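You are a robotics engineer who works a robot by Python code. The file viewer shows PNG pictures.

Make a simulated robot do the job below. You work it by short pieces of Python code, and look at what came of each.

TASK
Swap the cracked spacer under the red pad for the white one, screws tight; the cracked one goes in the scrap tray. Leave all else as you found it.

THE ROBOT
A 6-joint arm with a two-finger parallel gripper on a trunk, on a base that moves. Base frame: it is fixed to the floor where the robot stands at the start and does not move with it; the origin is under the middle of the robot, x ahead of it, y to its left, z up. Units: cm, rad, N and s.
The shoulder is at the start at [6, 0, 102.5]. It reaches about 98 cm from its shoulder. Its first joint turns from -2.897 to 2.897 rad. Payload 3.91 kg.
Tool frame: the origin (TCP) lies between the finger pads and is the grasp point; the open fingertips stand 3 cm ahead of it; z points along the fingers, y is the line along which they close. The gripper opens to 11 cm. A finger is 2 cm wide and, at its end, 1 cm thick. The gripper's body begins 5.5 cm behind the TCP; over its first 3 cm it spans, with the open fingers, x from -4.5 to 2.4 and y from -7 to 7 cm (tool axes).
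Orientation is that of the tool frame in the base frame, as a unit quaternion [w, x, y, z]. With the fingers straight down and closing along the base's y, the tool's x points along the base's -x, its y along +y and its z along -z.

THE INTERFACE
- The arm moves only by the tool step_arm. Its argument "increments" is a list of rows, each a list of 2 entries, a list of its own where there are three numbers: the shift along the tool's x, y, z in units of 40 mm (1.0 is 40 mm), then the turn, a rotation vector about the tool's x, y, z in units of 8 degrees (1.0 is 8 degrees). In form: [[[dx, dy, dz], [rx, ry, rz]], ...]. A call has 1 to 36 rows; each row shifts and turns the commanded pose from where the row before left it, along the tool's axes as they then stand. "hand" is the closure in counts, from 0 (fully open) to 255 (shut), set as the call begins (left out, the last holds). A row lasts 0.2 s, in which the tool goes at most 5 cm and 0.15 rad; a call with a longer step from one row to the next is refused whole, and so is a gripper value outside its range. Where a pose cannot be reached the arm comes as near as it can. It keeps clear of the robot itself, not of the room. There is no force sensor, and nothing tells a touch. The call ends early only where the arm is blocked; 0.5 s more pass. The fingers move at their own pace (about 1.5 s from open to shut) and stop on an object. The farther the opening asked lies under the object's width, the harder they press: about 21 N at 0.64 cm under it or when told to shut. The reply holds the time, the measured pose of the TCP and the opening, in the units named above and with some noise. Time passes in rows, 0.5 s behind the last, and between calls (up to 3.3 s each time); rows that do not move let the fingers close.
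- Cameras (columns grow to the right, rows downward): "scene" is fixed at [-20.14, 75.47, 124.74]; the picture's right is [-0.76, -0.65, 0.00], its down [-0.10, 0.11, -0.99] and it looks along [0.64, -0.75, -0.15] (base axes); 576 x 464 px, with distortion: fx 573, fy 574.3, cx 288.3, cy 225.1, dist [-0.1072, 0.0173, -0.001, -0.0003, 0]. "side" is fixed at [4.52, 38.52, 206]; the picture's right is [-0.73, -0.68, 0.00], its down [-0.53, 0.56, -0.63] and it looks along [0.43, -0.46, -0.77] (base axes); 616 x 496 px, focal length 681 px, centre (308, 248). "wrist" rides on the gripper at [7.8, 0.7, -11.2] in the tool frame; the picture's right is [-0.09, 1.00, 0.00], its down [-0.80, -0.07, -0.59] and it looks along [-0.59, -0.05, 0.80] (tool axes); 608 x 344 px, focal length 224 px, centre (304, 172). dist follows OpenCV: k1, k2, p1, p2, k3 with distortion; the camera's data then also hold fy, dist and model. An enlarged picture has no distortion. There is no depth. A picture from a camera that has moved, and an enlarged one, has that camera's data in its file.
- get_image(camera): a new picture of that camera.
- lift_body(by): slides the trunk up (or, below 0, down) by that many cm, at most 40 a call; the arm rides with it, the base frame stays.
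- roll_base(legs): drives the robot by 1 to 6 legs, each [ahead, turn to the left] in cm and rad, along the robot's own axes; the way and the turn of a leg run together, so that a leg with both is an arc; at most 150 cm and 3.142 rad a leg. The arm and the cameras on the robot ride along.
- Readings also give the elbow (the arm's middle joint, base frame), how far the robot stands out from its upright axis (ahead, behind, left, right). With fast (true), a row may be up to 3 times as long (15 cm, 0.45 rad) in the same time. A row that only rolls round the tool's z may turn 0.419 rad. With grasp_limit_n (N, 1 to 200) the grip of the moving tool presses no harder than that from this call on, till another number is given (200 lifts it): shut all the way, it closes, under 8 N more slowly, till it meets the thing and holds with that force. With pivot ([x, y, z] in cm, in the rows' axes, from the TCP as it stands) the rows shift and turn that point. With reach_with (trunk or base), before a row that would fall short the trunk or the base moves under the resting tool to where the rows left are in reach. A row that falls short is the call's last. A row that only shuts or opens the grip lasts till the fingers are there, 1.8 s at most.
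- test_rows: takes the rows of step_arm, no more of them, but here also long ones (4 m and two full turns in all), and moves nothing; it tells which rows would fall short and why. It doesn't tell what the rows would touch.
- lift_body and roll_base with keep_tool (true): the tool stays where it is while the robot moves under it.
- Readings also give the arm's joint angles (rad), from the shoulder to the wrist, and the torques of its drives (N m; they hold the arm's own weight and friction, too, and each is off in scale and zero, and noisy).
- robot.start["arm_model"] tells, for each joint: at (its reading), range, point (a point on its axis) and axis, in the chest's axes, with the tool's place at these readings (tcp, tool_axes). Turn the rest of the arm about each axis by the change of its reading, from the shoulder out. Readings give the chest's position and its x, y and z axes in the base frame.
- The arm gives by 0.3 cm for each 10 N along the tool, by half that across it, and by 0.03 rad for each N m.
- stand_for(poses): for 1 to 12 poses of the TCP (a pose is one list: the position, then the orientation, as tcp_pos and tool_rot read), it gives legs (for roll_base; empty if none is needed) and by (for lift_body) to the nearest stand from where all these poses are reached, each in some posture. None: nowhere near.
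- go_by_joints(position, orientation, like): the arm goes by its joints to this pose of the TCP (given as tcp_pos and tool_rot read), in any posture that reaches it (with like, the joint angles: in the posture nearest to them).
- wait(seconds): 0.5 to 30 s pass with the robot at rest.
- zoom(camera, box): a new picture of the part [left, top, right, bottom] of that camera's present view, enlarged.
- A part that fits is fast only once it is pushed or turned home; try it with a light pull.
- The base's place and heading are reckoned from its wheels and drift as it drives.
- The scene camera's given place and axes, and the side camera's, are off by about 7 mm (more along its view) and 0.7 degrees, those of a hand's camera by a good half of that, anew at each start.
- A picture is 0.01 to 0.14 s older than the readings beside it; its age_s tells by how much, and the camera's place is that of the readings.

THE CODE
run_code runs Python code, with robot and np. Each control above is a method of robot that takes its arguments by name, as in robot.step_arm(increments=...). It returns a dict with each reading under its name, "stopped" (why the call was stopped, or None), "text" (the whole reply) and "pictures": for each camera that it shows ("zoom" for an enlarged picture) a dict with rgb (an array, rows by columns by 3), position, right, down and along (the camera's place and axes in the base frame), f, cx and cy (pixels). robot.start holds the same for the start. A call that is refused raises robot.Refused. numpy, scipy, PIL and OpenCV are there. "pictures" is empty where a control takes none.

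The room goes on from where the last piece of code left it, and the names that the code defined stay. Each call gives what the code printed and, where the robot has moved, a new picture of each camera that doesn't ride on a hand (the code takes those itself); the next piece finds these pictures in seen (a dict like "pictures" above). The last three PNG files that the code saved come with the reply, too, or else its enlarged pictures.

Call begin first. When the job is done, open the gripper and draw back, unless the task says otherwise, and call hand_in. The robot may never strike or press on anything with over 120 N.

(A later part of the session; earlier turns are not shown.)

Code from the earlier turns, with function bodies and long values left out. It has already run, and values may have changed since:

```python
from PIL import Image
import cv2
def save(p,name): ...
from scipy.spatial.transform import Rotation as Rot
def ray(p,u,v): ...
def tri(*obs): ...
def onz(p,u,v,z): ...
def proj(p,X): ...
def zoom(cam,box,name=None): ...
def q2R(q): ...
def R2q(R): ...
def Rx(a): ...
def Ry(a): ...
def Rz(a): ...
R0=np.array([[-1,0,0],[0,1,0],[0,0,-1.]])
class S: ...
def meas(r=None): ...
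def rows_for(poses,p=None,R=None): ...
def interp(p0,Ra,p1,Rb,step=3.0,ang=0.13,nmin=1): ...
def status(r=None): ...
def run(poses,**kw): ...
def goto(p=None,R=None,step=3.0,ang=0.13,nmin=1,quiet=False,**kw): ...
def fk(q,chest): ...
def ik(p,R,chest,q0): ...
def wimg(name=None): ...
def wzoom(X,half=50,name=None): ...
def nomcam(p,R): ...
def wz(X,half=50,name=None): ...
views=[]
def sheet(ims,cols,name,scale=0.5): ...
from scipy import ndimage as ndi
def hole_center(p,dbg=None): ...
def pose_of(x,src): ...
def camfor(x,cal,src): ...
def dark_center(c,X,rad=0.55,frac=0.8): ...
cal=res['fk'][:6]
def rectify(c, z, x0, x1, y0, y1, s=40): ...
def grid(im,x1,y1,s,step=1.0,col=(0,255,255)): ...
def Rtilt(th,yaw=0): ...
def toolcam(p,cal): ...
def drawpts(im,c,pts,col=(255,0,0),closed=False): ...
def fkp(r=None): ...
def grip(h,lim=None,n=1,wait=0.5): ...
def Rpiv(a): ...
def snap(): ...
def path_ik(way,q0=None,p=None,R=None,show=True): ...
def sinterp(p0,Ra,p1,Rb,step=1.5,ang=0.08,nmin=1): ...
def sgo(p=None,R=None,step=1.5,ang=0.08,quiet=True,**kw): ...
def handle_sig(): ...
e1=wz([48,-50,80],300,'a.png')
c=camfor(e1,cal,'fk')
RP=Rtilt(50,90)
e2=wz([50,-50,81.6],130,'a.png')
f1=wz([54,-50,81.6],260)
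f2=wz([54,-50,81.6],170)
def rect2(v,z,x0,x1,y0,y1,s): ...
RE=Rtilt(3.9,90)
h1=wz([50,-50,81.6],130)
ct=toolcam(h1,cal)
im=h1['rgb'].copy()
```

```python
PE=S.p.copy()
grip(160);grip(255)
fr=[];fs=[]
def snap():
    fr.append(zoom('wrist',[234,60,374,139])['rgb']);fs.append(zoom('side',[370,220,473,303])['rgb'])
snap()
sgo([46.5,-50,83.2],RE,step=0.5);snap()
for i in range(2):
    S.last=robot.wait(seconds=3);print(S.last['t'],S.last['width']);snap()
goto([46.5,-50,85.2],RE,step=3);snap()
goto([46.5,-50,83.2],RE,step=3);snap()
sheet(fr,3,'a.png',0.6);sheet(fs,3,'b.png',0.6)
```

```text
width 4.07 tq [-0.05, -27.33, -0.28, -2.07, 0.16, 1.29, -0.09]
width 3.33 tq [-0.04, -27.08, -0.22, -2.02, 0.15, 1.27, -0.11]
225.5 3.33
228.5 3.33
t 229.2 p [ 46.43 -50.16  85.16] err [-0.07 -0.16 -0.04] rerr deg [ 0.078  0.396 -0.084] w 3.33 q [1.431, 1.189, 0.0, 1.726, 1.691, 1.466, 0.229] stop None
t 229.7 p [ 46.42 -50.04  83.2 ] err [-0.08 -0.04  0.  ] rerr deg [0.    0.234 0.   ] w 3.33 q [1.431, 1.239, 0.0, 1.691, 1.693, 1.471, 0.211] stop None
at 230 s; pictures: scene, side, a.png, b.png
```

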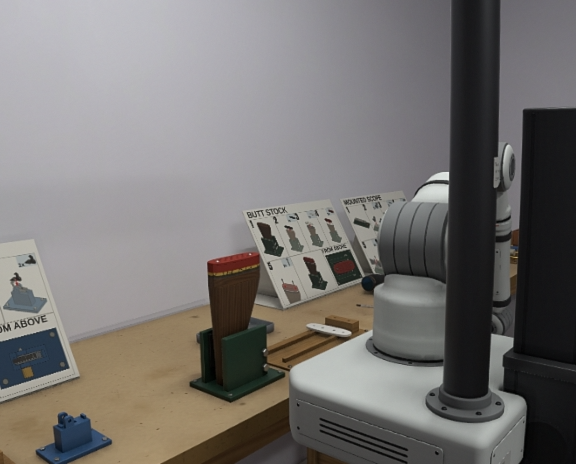

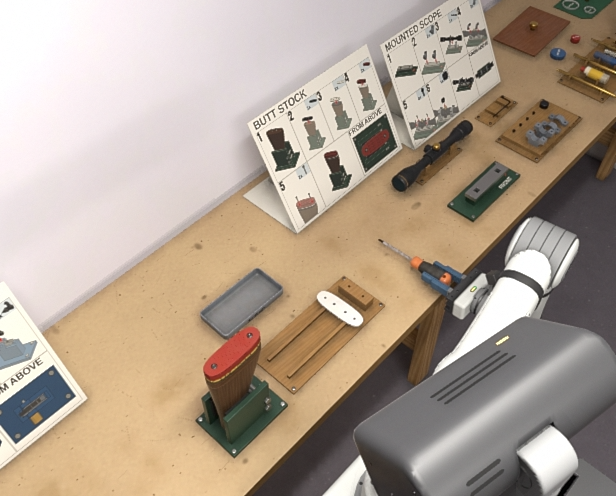

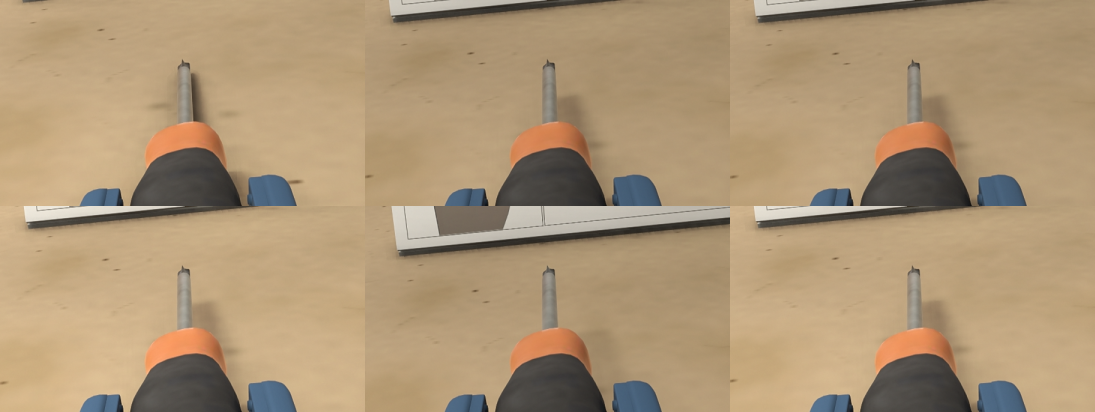

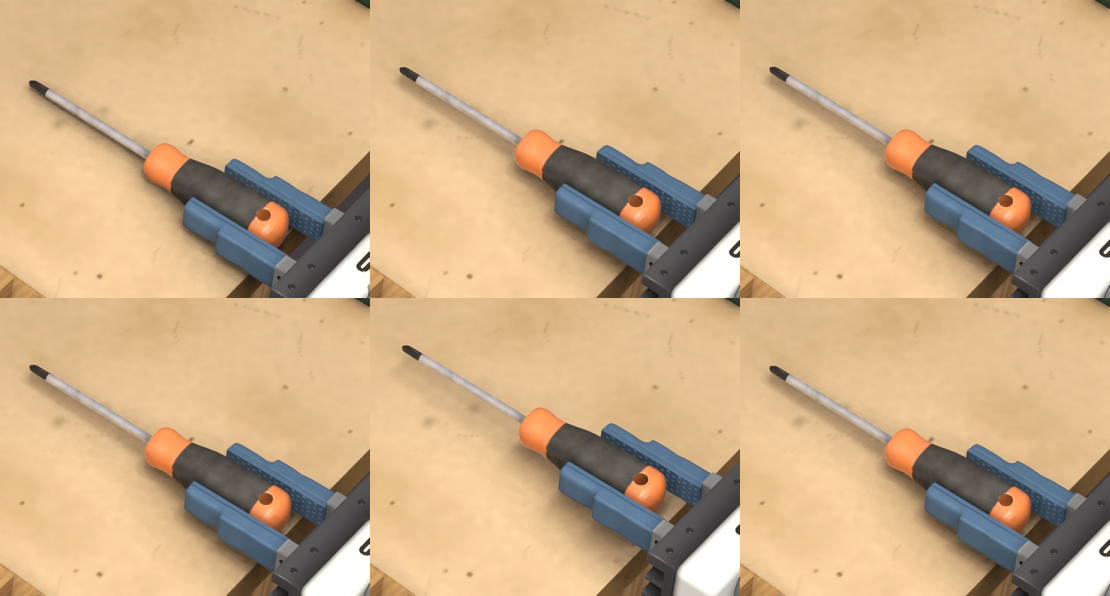

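```python
TB=[284,73,324,96]
tp0=zoom('wrist',TB);fr=[tp0['rgb']]
tipT=np.array([0,0,17.4])
def tipgo(tip,R,step=1.5,ang=0.07,tT=None,**kw):
    tT=tipT if tT is None else tT
    t0=S.p+S.R@tT
    ps=[(t-RR@tT,RR) for t,RR in sinterp(t0,S.R,np.array(tip,float),R,step,ang)]
    return run(ps,**kw)
sgo([46.5,-50,87],RE)
tipgo([62,-49,85],Rtilt(45,90));fr.append(zoom('wrist',TB)['rgb']);status()
tipgo([58,-47,85],Rtilt(90,90));fr.append(zoom('wrist',TB)['rgb']);status()
tipgo([58,-47,85],Rz(-90)@R0,ang=0.12);fr.append(zoom('wrist',TB)['rgb']);status()
sheet(fr,2,'a.png',0.8)
```

```text
t 233.9 p [ 49.73 -48.91  97.36] err [0.034 0.09  0.056] rerr deg [-0.106  0.078 -0.044] w 3.33 q [1.25, 0.653, 0.0, 1.878, 1.25, 0.784, 0.88] stop None
t 237.2 p [ 58.   -46.96 102.42] err [0.   0.04 0.02] rerr deg [0. 0. 0.] w 3.33 q [0.878, 0.67, 0.0, 1.463, 0.0, 1.009, 2.264] stop None
t 240.6 p [ 57.95 -46.88 102.54] err [-0.05  0.12  0.14] rerr deg [-0.081  0.081 -0.162] w 3.33 q [0.878, 0.667, 0.0, 1.468, -0.002, 1.004, 0.695] stop None
at 241 s; pictures: scene, side, a.png
```

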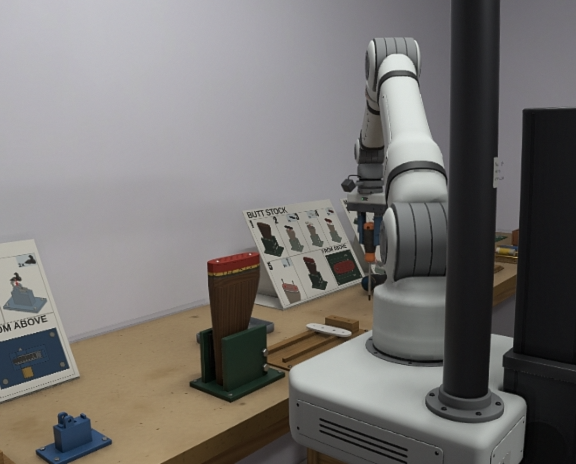

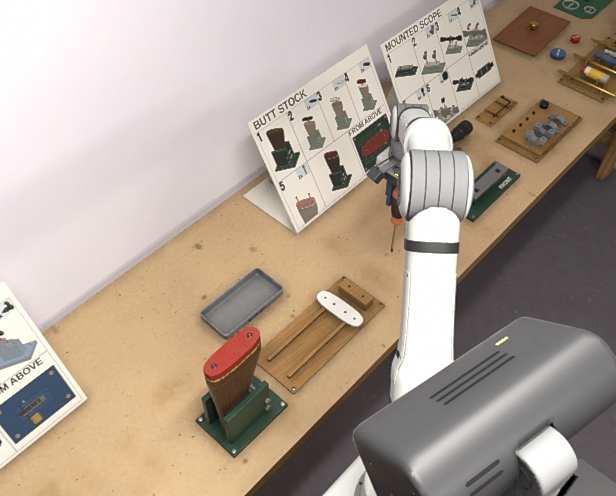

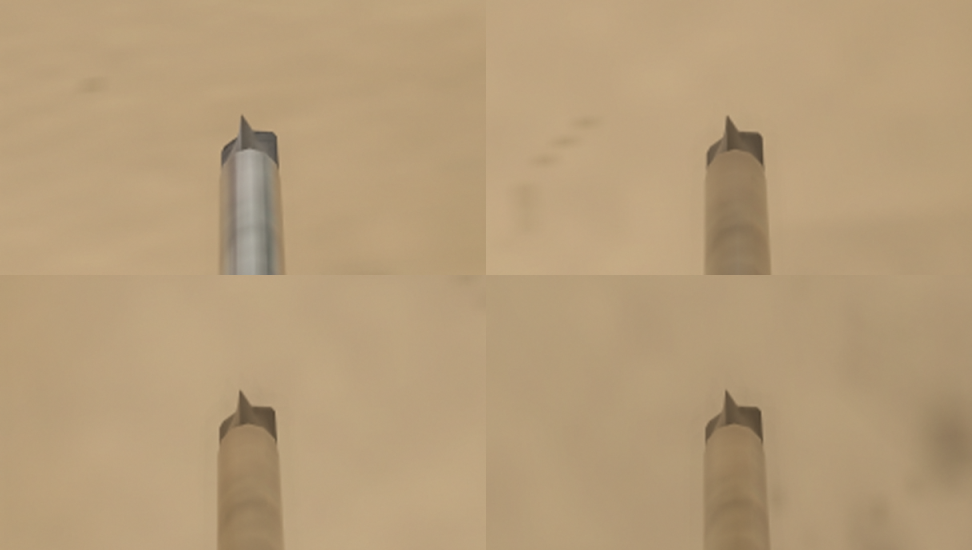

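```python
SA=np.array([55.70,7.21,104.42]);SB=np.array([55.75,-1.18,104.41])
tipgo([60,-30,92],R0,step=2,ang=0.12)
tipgo([60,-16,108],R0,step=2)
tipgo([SB[0],SB[1],108],R0,step=1.5);status()
tipgo([SB[0],SB[1],106],R0,step=1)
rollv=[]
for a in (0,90,160,0,-90,-160,0):
    for _ in range(2 if abs(a)>100 or a==0 else 1):
        w=Rot.from_matrix(Rz(a)@R0@S.R.T).as_rotvec()
        tipgo([SB[0],SB[1],106],Rz(a)@R0,ang=0.14)
        break
    S.last=robot.wait(seconds=0.5)
    rollv.append((a,fkp(),zoom('scene',[226,222,274,261]),zoom('side',[225,305,277,347]),wz([SB[0],SB[1],105.3],20)))
sheet([v[2]['rgb'] for v in rollv],4,'a.png',0.5);sheet([v[3]['rgb'] for v in rollv],4,'b.png',0.5);sheet([v[4]['rgb'] for v in rollv],3,'c.png',0.6)
```

```text
t 250.5 p [ 55.81  -1.06 125.45] err [0.06 0.12 0.05] rerr deg [ 0.115 -0.    -0.229] w 3.33 q [0.033, -0.096, 0.0, 1.897, 0.002, 1.342, -0.03] stop None
at 277 s; pictures: scene, side, a.png, b.png, c.png
```

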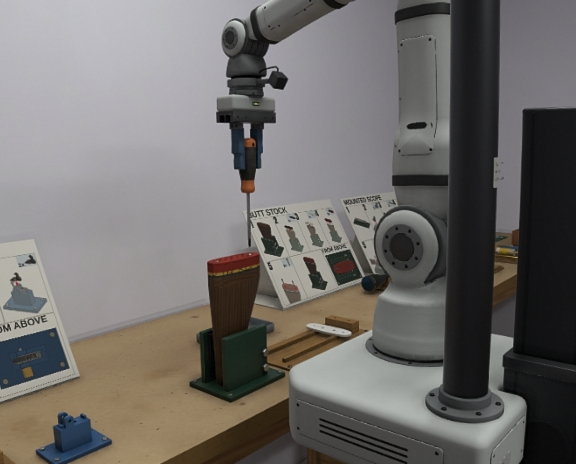

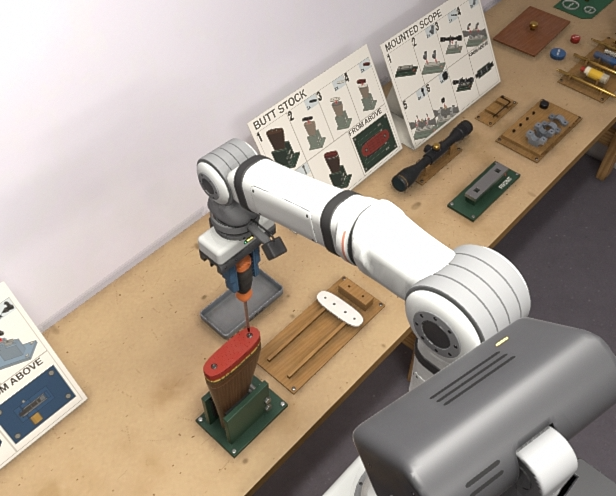

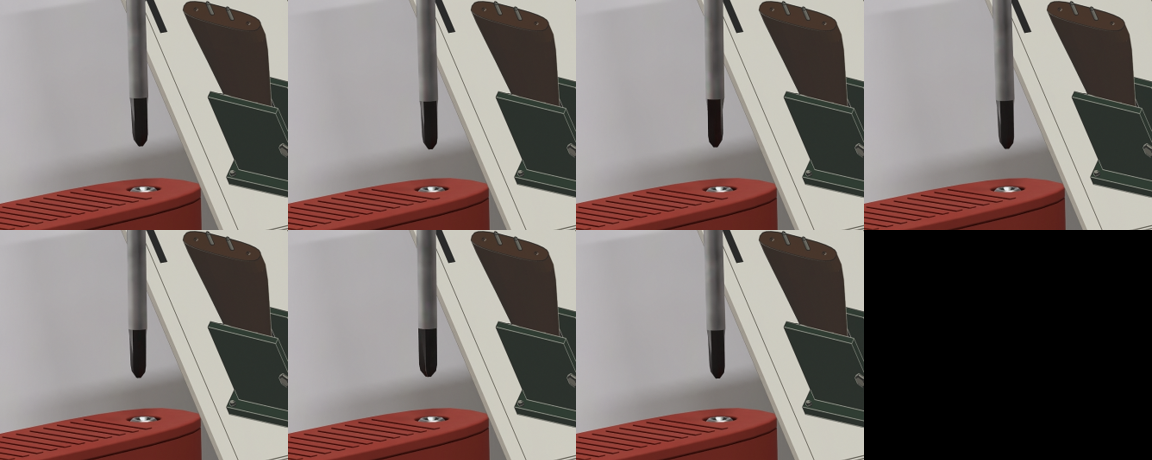

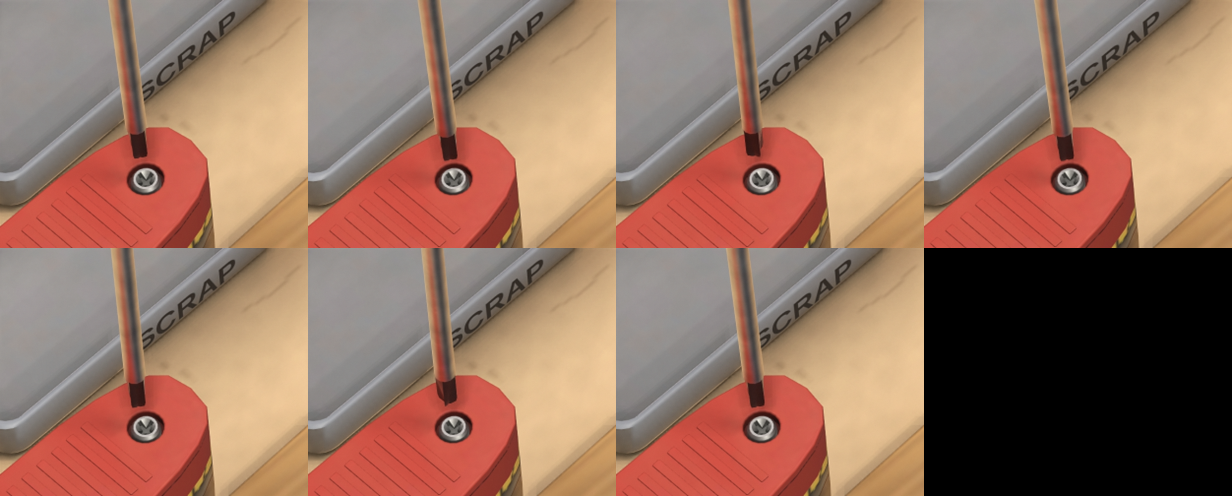

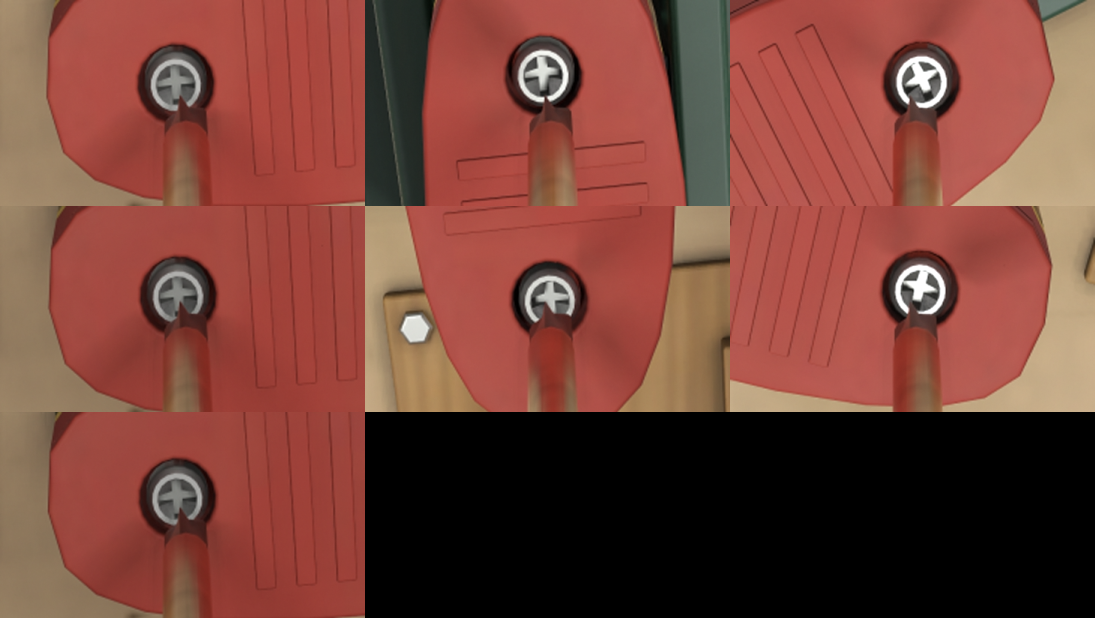

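```python
ct=toolcam(tp0,cal)
pk=onz(ct,303.7,142.5,17.4);rt=onz(ct,346,166,17.4);lf=onz(ct,277,185,17.4)
print(pk,rt,lf,'mid',(rt+lf)/2,'phi',np.degrees(np.arctan2(-(rt-lf)[0],(rt-lf)[1])),np.degrees(np.arctan2(*(pk-(rt+lf)/2)[[1,0]])))
def tip_scene(p):
    g=p['rgb'].astype(float).mean(2);m=g<55;m[:,:250]=0;m[:,320:]=0;m[335:]=0;m[:190]=0
    lab,n=ndi.label(m);k=np.argmax(np.bincount(lab.ravel())[1:])+1;m=lab==k
    ys,xs=np.nonzero(m);yb=ys.max();sel=(ys>yb-50)
    return xs[sel].mean()+.5,yb+1,ys.min()
for a,(p,R),sc,sd_,w in rollv:
    print(a,'fk tip',p+R@tipT,'scene',np.round(tip_scene(sc),1))
big=lambda im,s: cv2.resize(im,None,fx=s,fy=s,interpolation=cv2.INTER_CUBIC)
ims=[]
for v,X in [(views[8][0],SA),(views[7][0],SA),(views[3][1],SB),(views[2][1],SB)]:
    c=camfor(v,cal,'fk');ims.append(grid(rectify(c,104.42,X[0]-.8,X[0]+.8,X[1]-.8,X[1]+.8,200),X[0]+.8,X[1]+.8,200,0.2))
sheet(ims,4,'a.png',1)
Image.fromarray(big(tp0['rgb'][110:250,230:400],5)).save('b.png')
Image.fromarray(big(rollv[5][2]['rgb'][170:420,200:420],3.5)).save('c.png')
```

```text
[ 0.24   0.011 17.4  ] [ 0.022  0.344 17.4  ] [-0.078 -0.24  17.4  ] mid [-0.028  0.052 17.4  ] phi -9.672965828458079 -8.593501135804859
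0 fk tip [ 55.758  -1.044 106.087] scene [281.4 293.  195. ]
90 fk tip [ 55.617  -1.003 105.979] scene [284.7 298.  202. ]
160 fk tip [ 55.701  -1.153 106.052] scene [278.6 294.  198. ]
0 fk tip [ 55.66   -1.113 106.052] scene [285.6 298.  200. ]
-90 fk tip [ 55.794  -1.044 106.125] scene [277.7 296.  199. ]
-160 fk tip [ 55.752  -1.117 106.088] scene [280.6 293.  197. ]
0 fk tip [ 55.704  -1.079 106.052] scene [283.4 297.  200. ]
at 277 s; pictures: a.png, b.png, c.png
```

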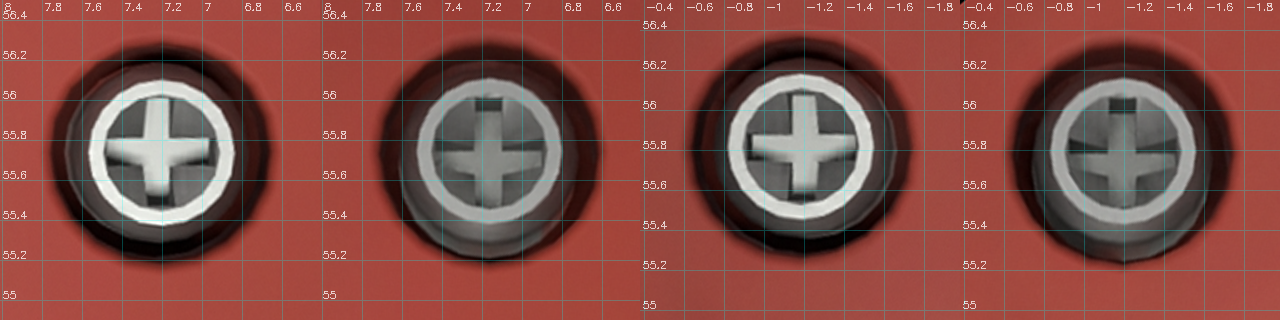

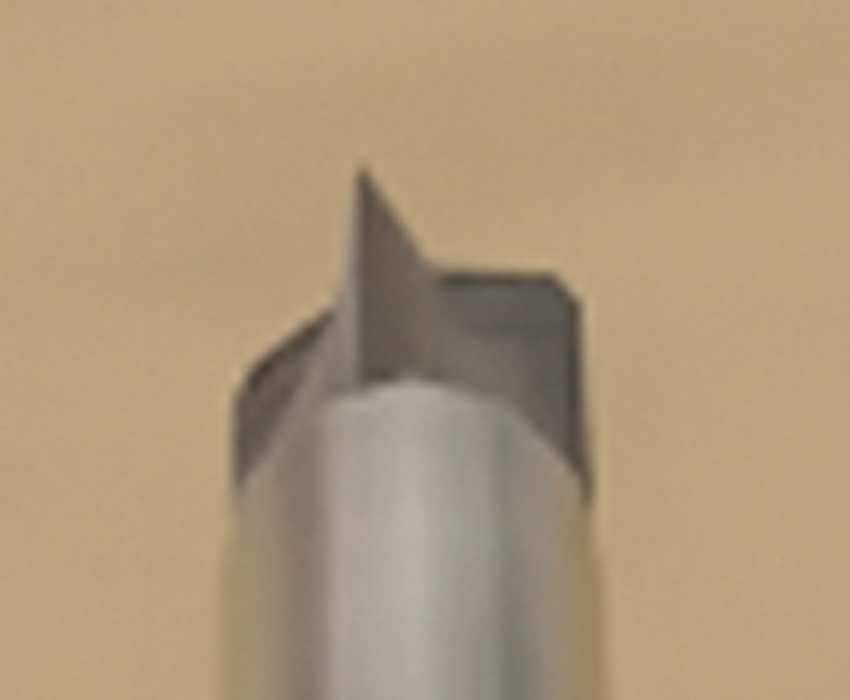

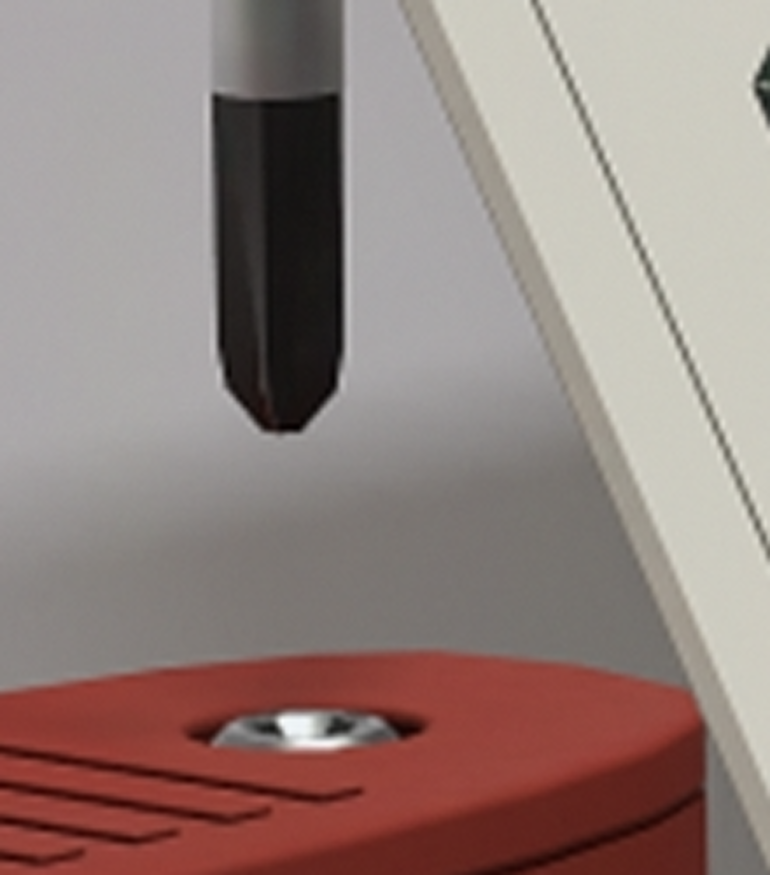

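```python
tipT=np.array([0,0,17.73])
S.yaw=0.0
def yawgo(tip,yaw,rate=0.3,step=1.0,ease=True,**kw):
    t0=S.p+S.R@tipT;tip=np.array(tip,float);y0=S.yaw
    L=max(abs(np.radians(yaw-y0))/rate,np.linalg.norm(tip-t0)/step);n=int(np.ceil(L))
    v=np.array([0.4]+[1]*(n-1)+[0.6]) if n>1 else np.ones(1)
    s=np.cumsum(v)/v.sum();ps=[]
    for t in s:
        R=Rz(y0+(yaw-y0)*t)@R0;ps.append((t0+(tip-t0)*t-R@tipT,R))
    r=run(ps,**kw);S.yaw=yaw
    return r
def fktip():
    p,R=fkp();return p+R@tipT
def cmdtip(): return S.p+S.R@tipT
def fkyaw():
    R=fkp()[1]@R0.T;y=np.degrees(np.arctan2(R[1,0],R[0,0]));return y+360*np.round((S.yaw-y)/360)
def settle(t=0.5): S.last=robot.wait(seconds=t)
SBOX={'A':[194,235,242,274],'B':[226,230,274,269]}
def look(k,X,name=None):
    a=zoom('scene',SBOX[k]);b=wz(X,14)
    return a,b
def overlay(b,X):
    c=camfor(b,cal,'fk');return grid(rectify(c,X[2],X[0]-.9,X[0]+.9,X[1]-.9,X[1]+.9,200),X[0]+.9,X[1]+.9,200,0.2)
yawgo([SB[0]+0.03,SB[1]-0.1,105.6],-99.5,rate=0.3);settle()
print(fktip(),fkyaw(),S.last['joint torques'])
a,b=look('B',SB)
yawgo([SB[0]+0.03,SB[1]-0.1,104.7],-99.5,step=0.3);settle()
print(fktip(),fkyaw(),S.last['joint torques'])
a2,b2=look('B',SB)
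sheet([a['rgb'],a2['rgb'],b['rgb'],b2['rgb']],2,'a.png',1)
zoom('side',[232,318,266,345],'b.png')
```

```text
[ 55.701  -1.262 105.721] -99.3760631778415 [-0.03, -9.99, -0.31, -6.44, 0.02, 0.03, -0.14]
[ 55.62   -1.332 104.699] -99.37296457098685 [-0.04, -10.13, -0.27, -6.49, 0.03, 0.03, -0.11]
at 281 s; pictures: scene, side, a.png, b.png
```

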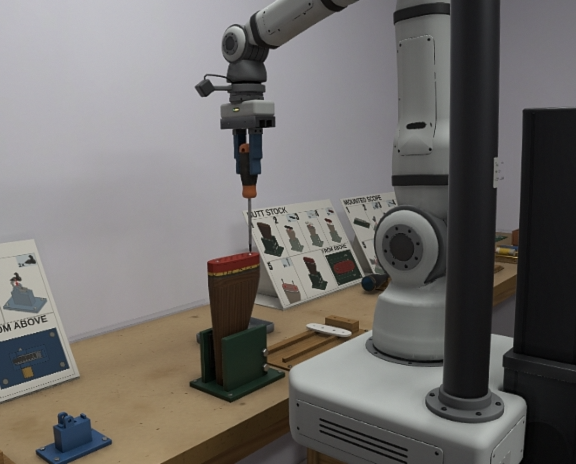

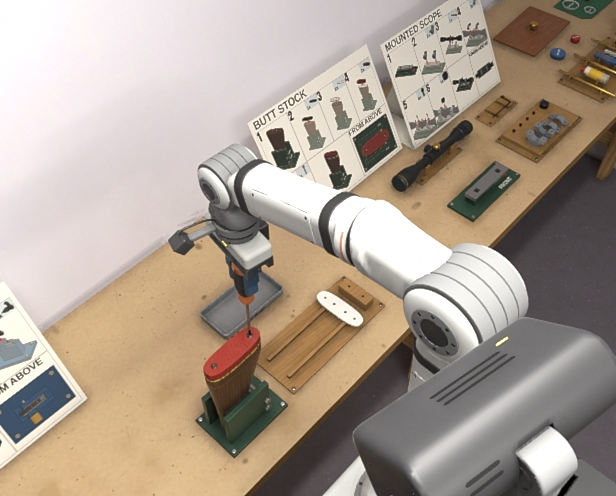

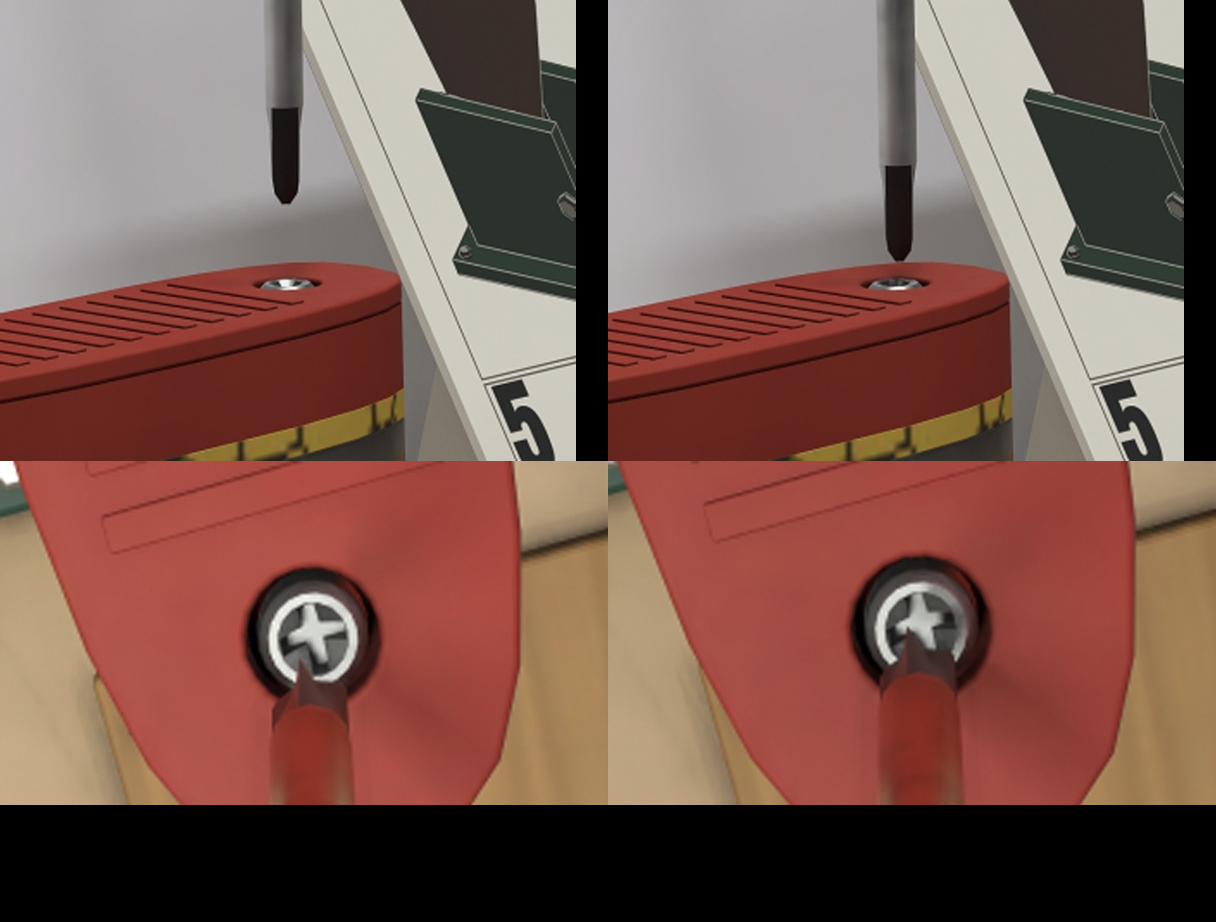

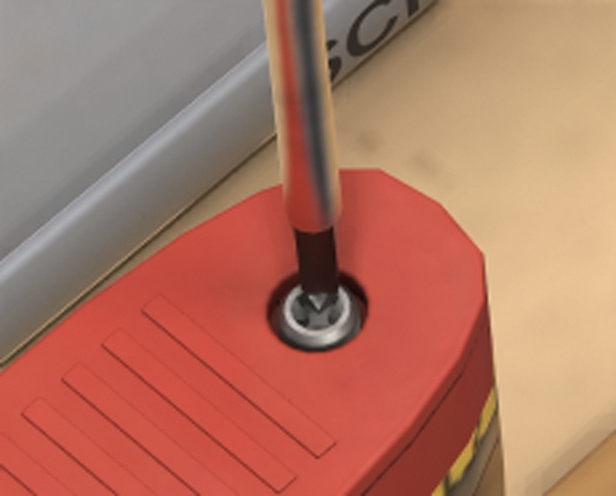

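```python
def band(p,k):
    g=p['rgb'].astype(float).mean(2);x0={'B':288,'A':None}[k] if k=='B' else BX_A
    sub=g[:,x0-40:x0+40]
    d=ndi.gaussian_filter(sub,(1,2));dd=d[:-6]-d[6:]
    dark=d[6:]<50
    sc=np.where(dark,dd,0)[:S.bandmax]
    rows=sc.sum(1);r=np.argmax(rows);rr=np.arange(max(r-3,0),r+4)
    prof=ndi.gaussian_filter1d(sub[r+8:r+30].mean(0),1);xs=np.nonzero(prof<55)[0];xc=xs.mean()+x0-40+.5
    col=g[:,int(xc)-6:int(xc)+6].mean(1);gr=np.clip(-np.gradient(col),0,None);rr=np.arange(r-3,r+10);w=gr[rr]**2
    return (rr*w).sum()/w.sum()+.5,xc
S.bandmax=245
print(band(a,'B'),band(a2,'B'))
cB_=np.array([SB[0]+0.05,SB[1]-0.02])
ims=[]
for z in (104.7,104.4,104.25,104.15,104.05,103.95):
    yawgo([*cB_,z],-99.5,step=0.3);settle()
    a,b=look('B',SB);print(z,fktip(),np.round(band(a,'B'),1),S.last['joint torques']);ims.append((a['rgb'][140:340,190:390],b['rgb'][72:272,204:404]))
sheet([i[0] for i in ims]+[i[1] for i in ims],6,'a.png',1)
```

```text
(np.float64(108.44710518052493), np.float64(285.5)) (np.float64(165.86373509511733), np.float64(291.0))
104.7 [ 55.795  -1.265 104.77 ] [164.7 283. ] [0.02, -10.14, -0.27, -6.38, 0.02, 0.01, -0.1]
104.4 [ 55.774  -1.264 104.478] [180. 283.] [0.0, -10.21, -0.25, -6.52, 0.02, 0.06, -0.11]
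104.25 [ 55.711  -1.188 104.37 ] [189.9 282. ] [0.05, -10.08, -0.24, -6.44, 0.02, 0.02, -0.1]
104.15 [ 55.723  -1.115 104.224] [198.1 283. ] [-0.1, -10.13, -0.24, -6.34, 0.06, -0.03, -0.1]
104.05 [ 55.743  -1.225 104.151] [203.7 286. ] [-0.12, -9.85, -0.16, -6.58, 0.1, 0.0, -0.1]
103.95 [ 55.765  -1.19  104.079] [207.2 286. ] [-0.23, -9.48, -0.3, -5.74, 0.04, 0.01, -0.08]
at 286 s; pictures: scene, side, a.png
```

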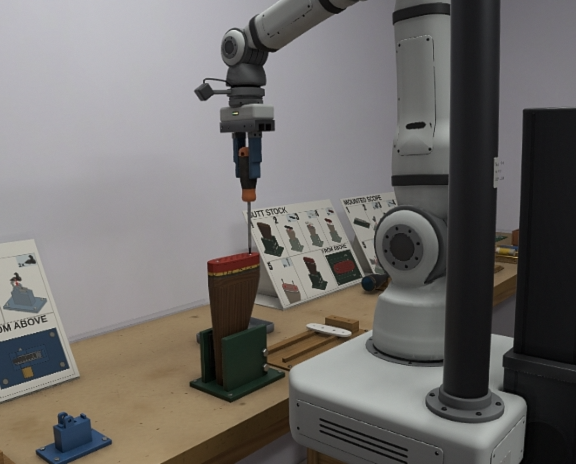

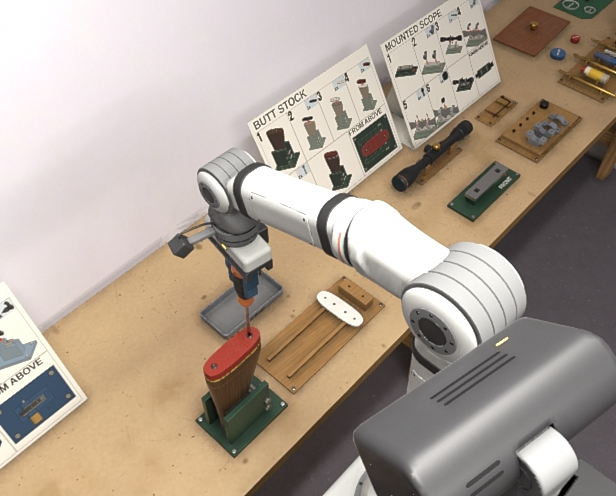

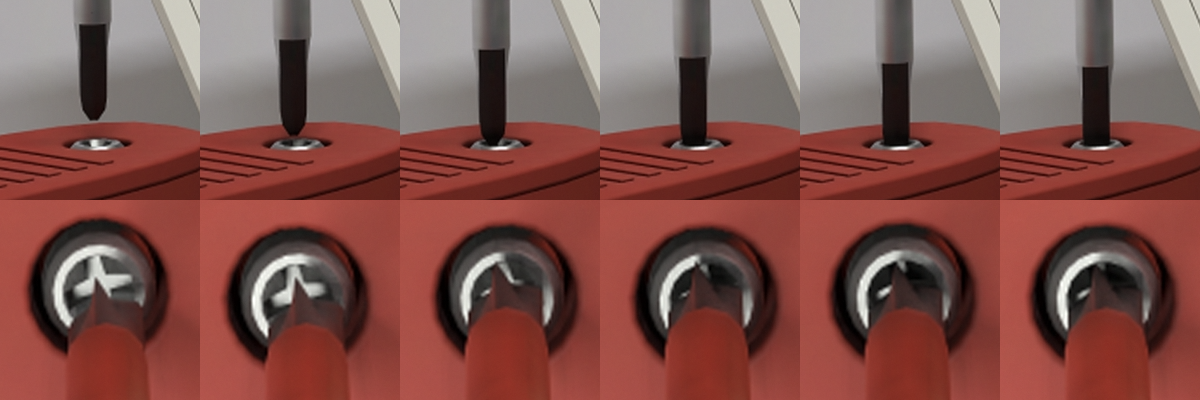

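```python
yawgo([*cB_,103.78],-99.5,step=0.3);settle()
a,b=look('B',SB);print(fktip(),np.round(band(a,'B'),1),S.last['joint torques']);ims=[(a['rgb'][140:340,190:390],b['rgb'][72:272,204:404])]
for y in (-92,-84,-76,-68,-59.5):
    yawgo([*cB_,103.78],y,rate=0.07);tq=S.last['joint torques'];settle()
    a,b=look('B',SB);print(y,round(fkyaw(),1),fktip(),np.round(band(a,'B'),1),tq[6],S.last['joint torques'],S.last['width']);ims.append((a['rgb'][140:340,190:390],b['rgb'][72:272,204:404]))
sheet([i[0] for i in ims]+[i[1] for i in ims],6,'a.png',1)
yawgo([*cB_,106],-59.5,step=0.6);settle()
a,b=look('B',SB)
Image.fromarray(overlay(b,SB)).save('b.png')
sheet([tp0['rgb'],zoom('wrist',TB)['rgb']],2,'c.png',1)
```

```text
[ 55.765  -1.188 104.041] [207.2 286. ] [-0.35, -8.52, -0.2, -5.54, 0.19, -0.21, -0.09]
-92 -92.2 [ 55.825  -1.265 104.044] [207.2 288.5] -0.12 [-0.39, -7.46, -0.2, -5.01, 0.13, -0.2, -0.12] 3.33
-84 -83.7 [ 55.757  -1.152 104.043] [207.1 289.5] -0.16 [-0.23, -7.73, -0.2, -4.94, 0.17, -0.32, -0.15] 3.33
-76 -75.9 [ 55.757  -1.152 104.043] [207.2 286. ] -0.16 [-0.24, -7.68, -0.25, -4.88, 0.15, -0.22, -0.1] 3.33
-68 -68.0 [ 55.758  -1.117 104.043] [207. 286.] -0.11 [-0.24, -7.65, -0.22, -4.97, 0.16, -0.21, -0.12] 3.33
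-59.5 -59.6 [ 55.845  -1.118 104.079] [207. 286.] -0.14 [-0.28, -7.61, -0.24, -4.85, 0.16, -0.26, -0.11] 3.33
at 297 s; pictures: scene, side, a.png, b.png, c.png
```

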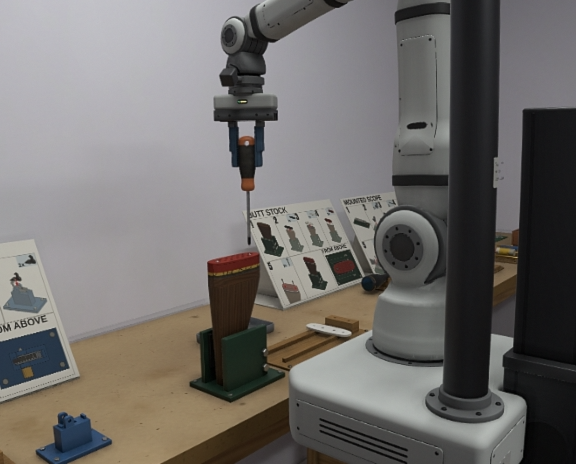

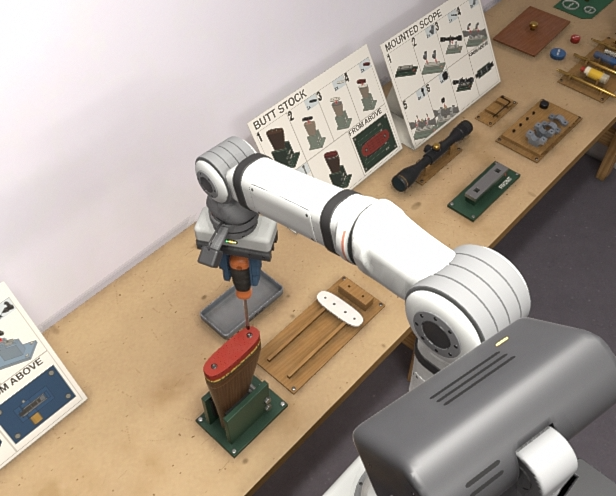

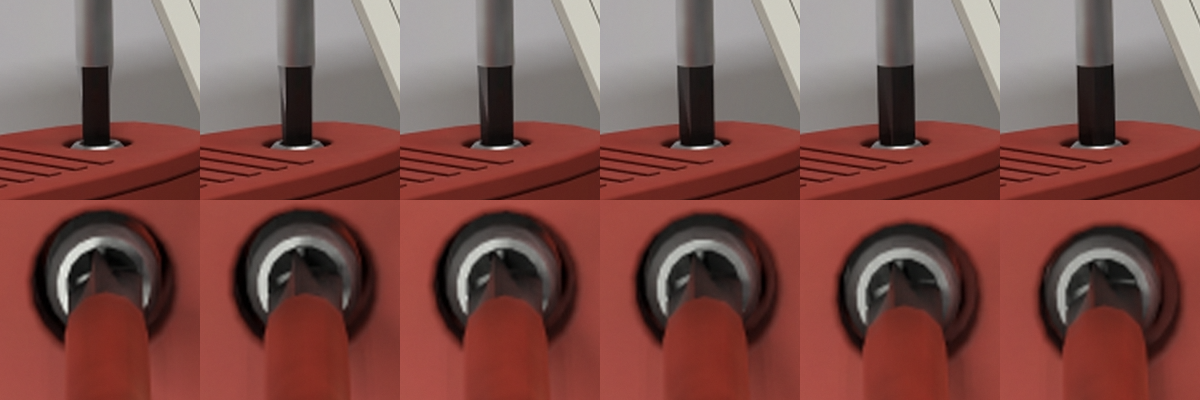

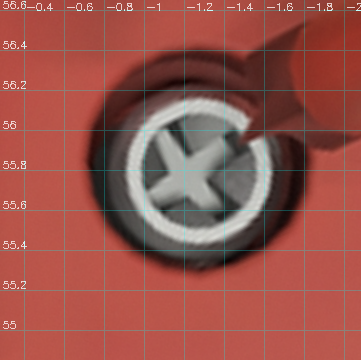

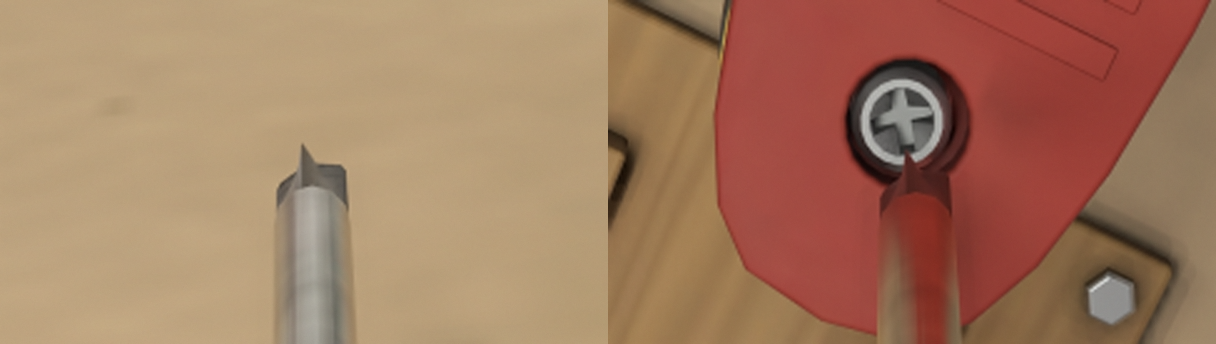

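```python
print(fktip(),band(a,'B'))
BX_A=290
S.cross={'A':0.0,'B':36.0};S.rise={'A':0.0,'B':0.0};S.off=9.5
SC={'A':SA,'B':SB};ROW0={'B':207.2};PXCM={'B':62.0,'A':65.5}
S.corr={'A':np.array([0.03,-0.04]),'B':np.array([0.03,-0.04])}
def crop(a,b): return np.vstack([a['rgb'][100:340,190:390],b['rgb'][72:272,204:404]])
def stroke(k,d,pitch=0.0,pre=0.2,maxturn=None,log=None,rate=0.25):
    X=SC[k];q1=np.degrees(S.last['joint angles'][0]);lo,hi=-166-q1,166-q1
    base=S.cross[k]-S.off
    y0=base+90*np.ceil((lo-base)/90) if d>0 else base+90*np.floor((hi-base)/90)
    y1=hi if d>0 else lo
    if maxturn: y1=y0+d*min(maxturn,abs(y1-y0))
    top=X[2]+S.rise[k];xy=X[:2]+S.corr[k]
    yawgo([*xy,top+1.0],y0,rate=0.38);settle()
    yawgo([*xy,top+0.25],y0,step=0.4);settle()
    e=fktip()[:2]-X[:2]
    if np.abs(e).max()>0.07: xy=xy-0.7*e
    ims=[crop(*look(k,X+[0,0,S.rise[k]]))]
    zs=top-0.37-0.07
    yawgo([*xy,zs-pre],y0,step=0.2);settle()
    a,b=look(k,X+[0,0,S.rise[k]]);r0=(ROW0[k]-band(a,k)[0])/PXCM[k];ims.append(crop(a,b));t0=S.last['joint torques']
    if r0-S.rise[k]>0.08:
        print('not seated',r0,S.rise[k],t0)
        if log is not None: log+=ims
        yawgo([*xy,top+1.0],y0,step=0.5);return False
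    yawgo([*(X[:2]+S.corr[k]),zs-pre+pitch*(y1-y0)/360],y1,rate=rate);settle()
    a,b=look(k,X+[0,0,S.rise[k]]);r1=(ROW0[k]-band(a,k)[0])/PXCM[k];ims.append(crop(a,b));t1=S.last['joint torques']
    print(k,'yaw %.0f->%.0f rise %.3f->%.3f per turn %.3f'%(y0,y1,r0,r1,(r1-r0)*360/(y1-y0)),'e',e,'tq',t0[1],t0[3],t1[1],t1[3],t1[6],'w',S.last['width'])
    S.rise[k]=r1;S.cross[k]=(y1+S.off-d*4)%90
    yawgo([*xy,X[2]+r1+1.3],y1,step=0.5);settle()
    ims.append(crop(*look(k,X+[0,0,r1])))
    if log is not None: log+=ims
    return True
log=[]
stroke('B',1,log=log)
sheet(log,4,'a.png',1)
```

```text
[ 55.806  -1.118 106.088] (np.float64(82.70616349344894), np.float64(276.5))
B yaw -154->164 rise 0.001->0.061 per turn 0.068 e [0.05  0.061] tq -7.81 -4.85 -6.93 -4.26 -0.12 w 3.33
at 310 s; pictures: scene, side, a.png
```

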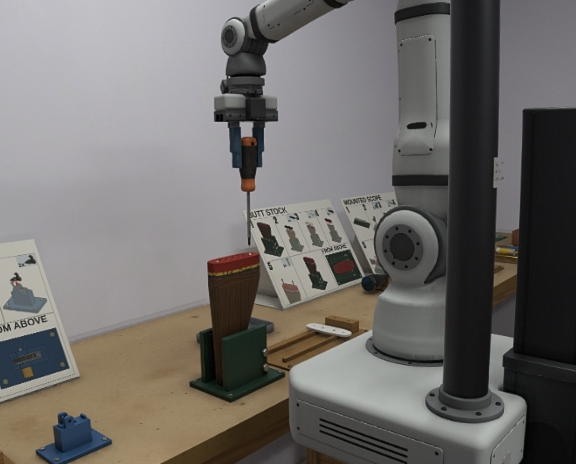

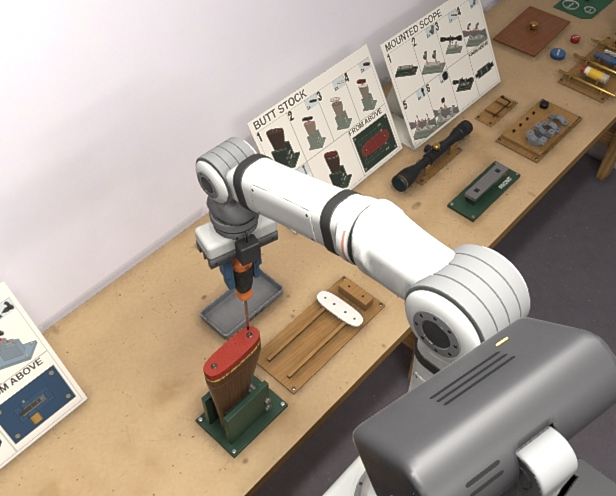

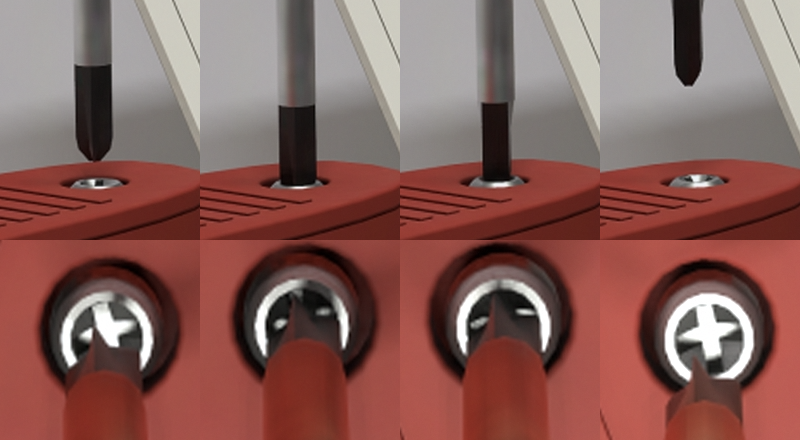

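```python
log=[];tl=[]
for i in range(3):
    r0=S.rise['B']
    ok=stroke('B',1,pitch=0.07,pre=0.15,log=log);tl.append(zoom('wrist',TB)['rgb'][100:260,220:400])
    if not ok or S.rise['B']-r0<0.025: break
sheet(log,8,'a.png',0.75);sheet([tp0['rgb'][100:260,220:400]]+tl,5,'b.png',1)
```

```text
B yaw -110->164 rise 0.068->0.121 per turn 0.069 e [-0.054  0.028] tq -7.52 -4.9 -7.61 -4.81 -0.1 w 3.33
B yaw -110->164 rise 0.136->0.190 per turn 0.071 e [-0.095  0.066] tq -8.64 -5.52 -7.57 -5.16 -0.12 w 3.33
B yaw -110->164 rise 0.194->0.248 per turn 0.071 e [0.079 0.134] tq -7.69 -4.72 -6.98 -4.21 -0.13 w 3.33
at 352 s; pictures: scene, side, a.png, b.png
```

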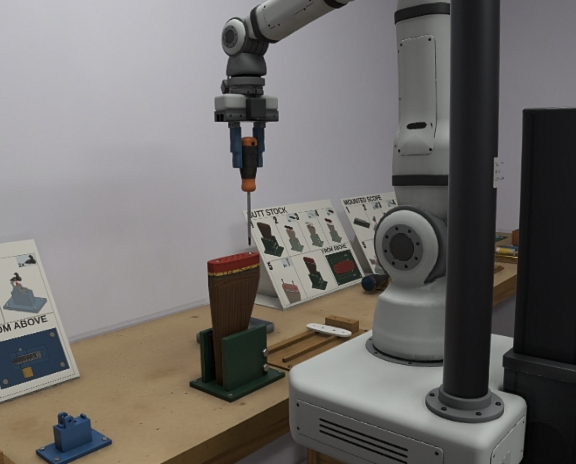

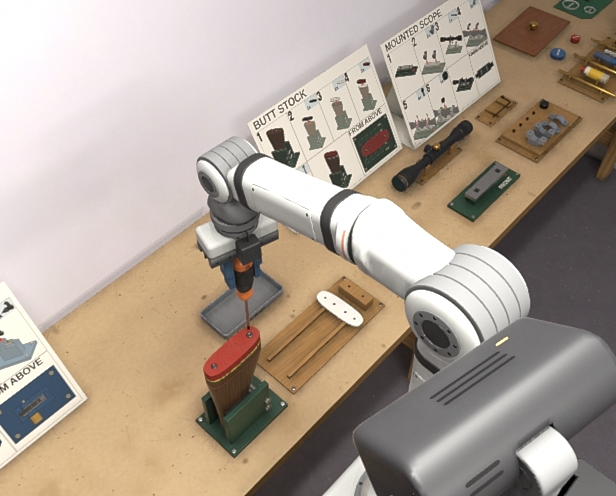

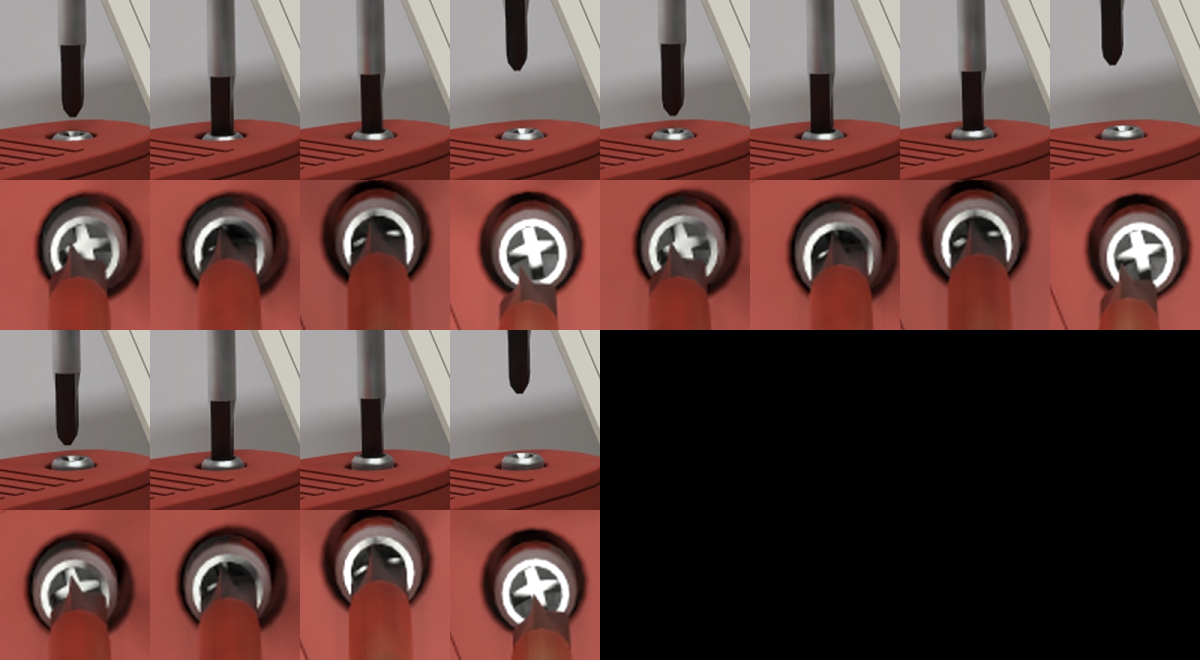

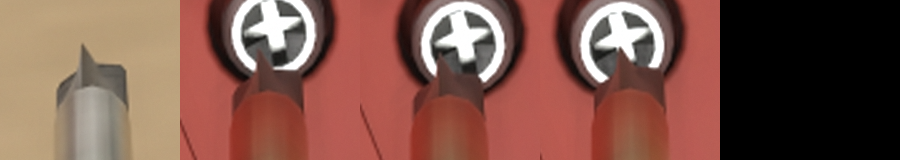

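```python
log=[];tl=[]
for i in range(4):
    r0=S.rise['B']
    ok=stroke('B',1,pitch=0.07,pre=0.15,log=log);tl.append(zoom('wrist',TB)['rgb'][100:260,220:400])
    if not ok or S.rise['B']-r0<0.025: break
sheet(log,8,'a.png',0.75);sheet([tp0['rgb'][100:260,220:400]]+tl,5,'b.png',1)
```

```text
B yaw -110->164 rise 0.251->0.305 per turn 0.070 e [ 0.162 -0.017] tq -8.72 -5.8 -6.78 -4.41 -0.08 w 3.3
B yaw -110->164 rise 0.307->0.365 per turn 0.076 e [ 0.205 -0.091] tq -6.65 -4.34 -6.96 -4.35 -0.11 w 3.3
B yaw -110->164 rise 0.367->0.388 per turn 0.028 e [ 0.035 -0.085] tq -6.62 -4.12 -6.72 -4.45 -0.11 w 3.3
at 394 s; pictures: scene, side, a.png, b.png
```

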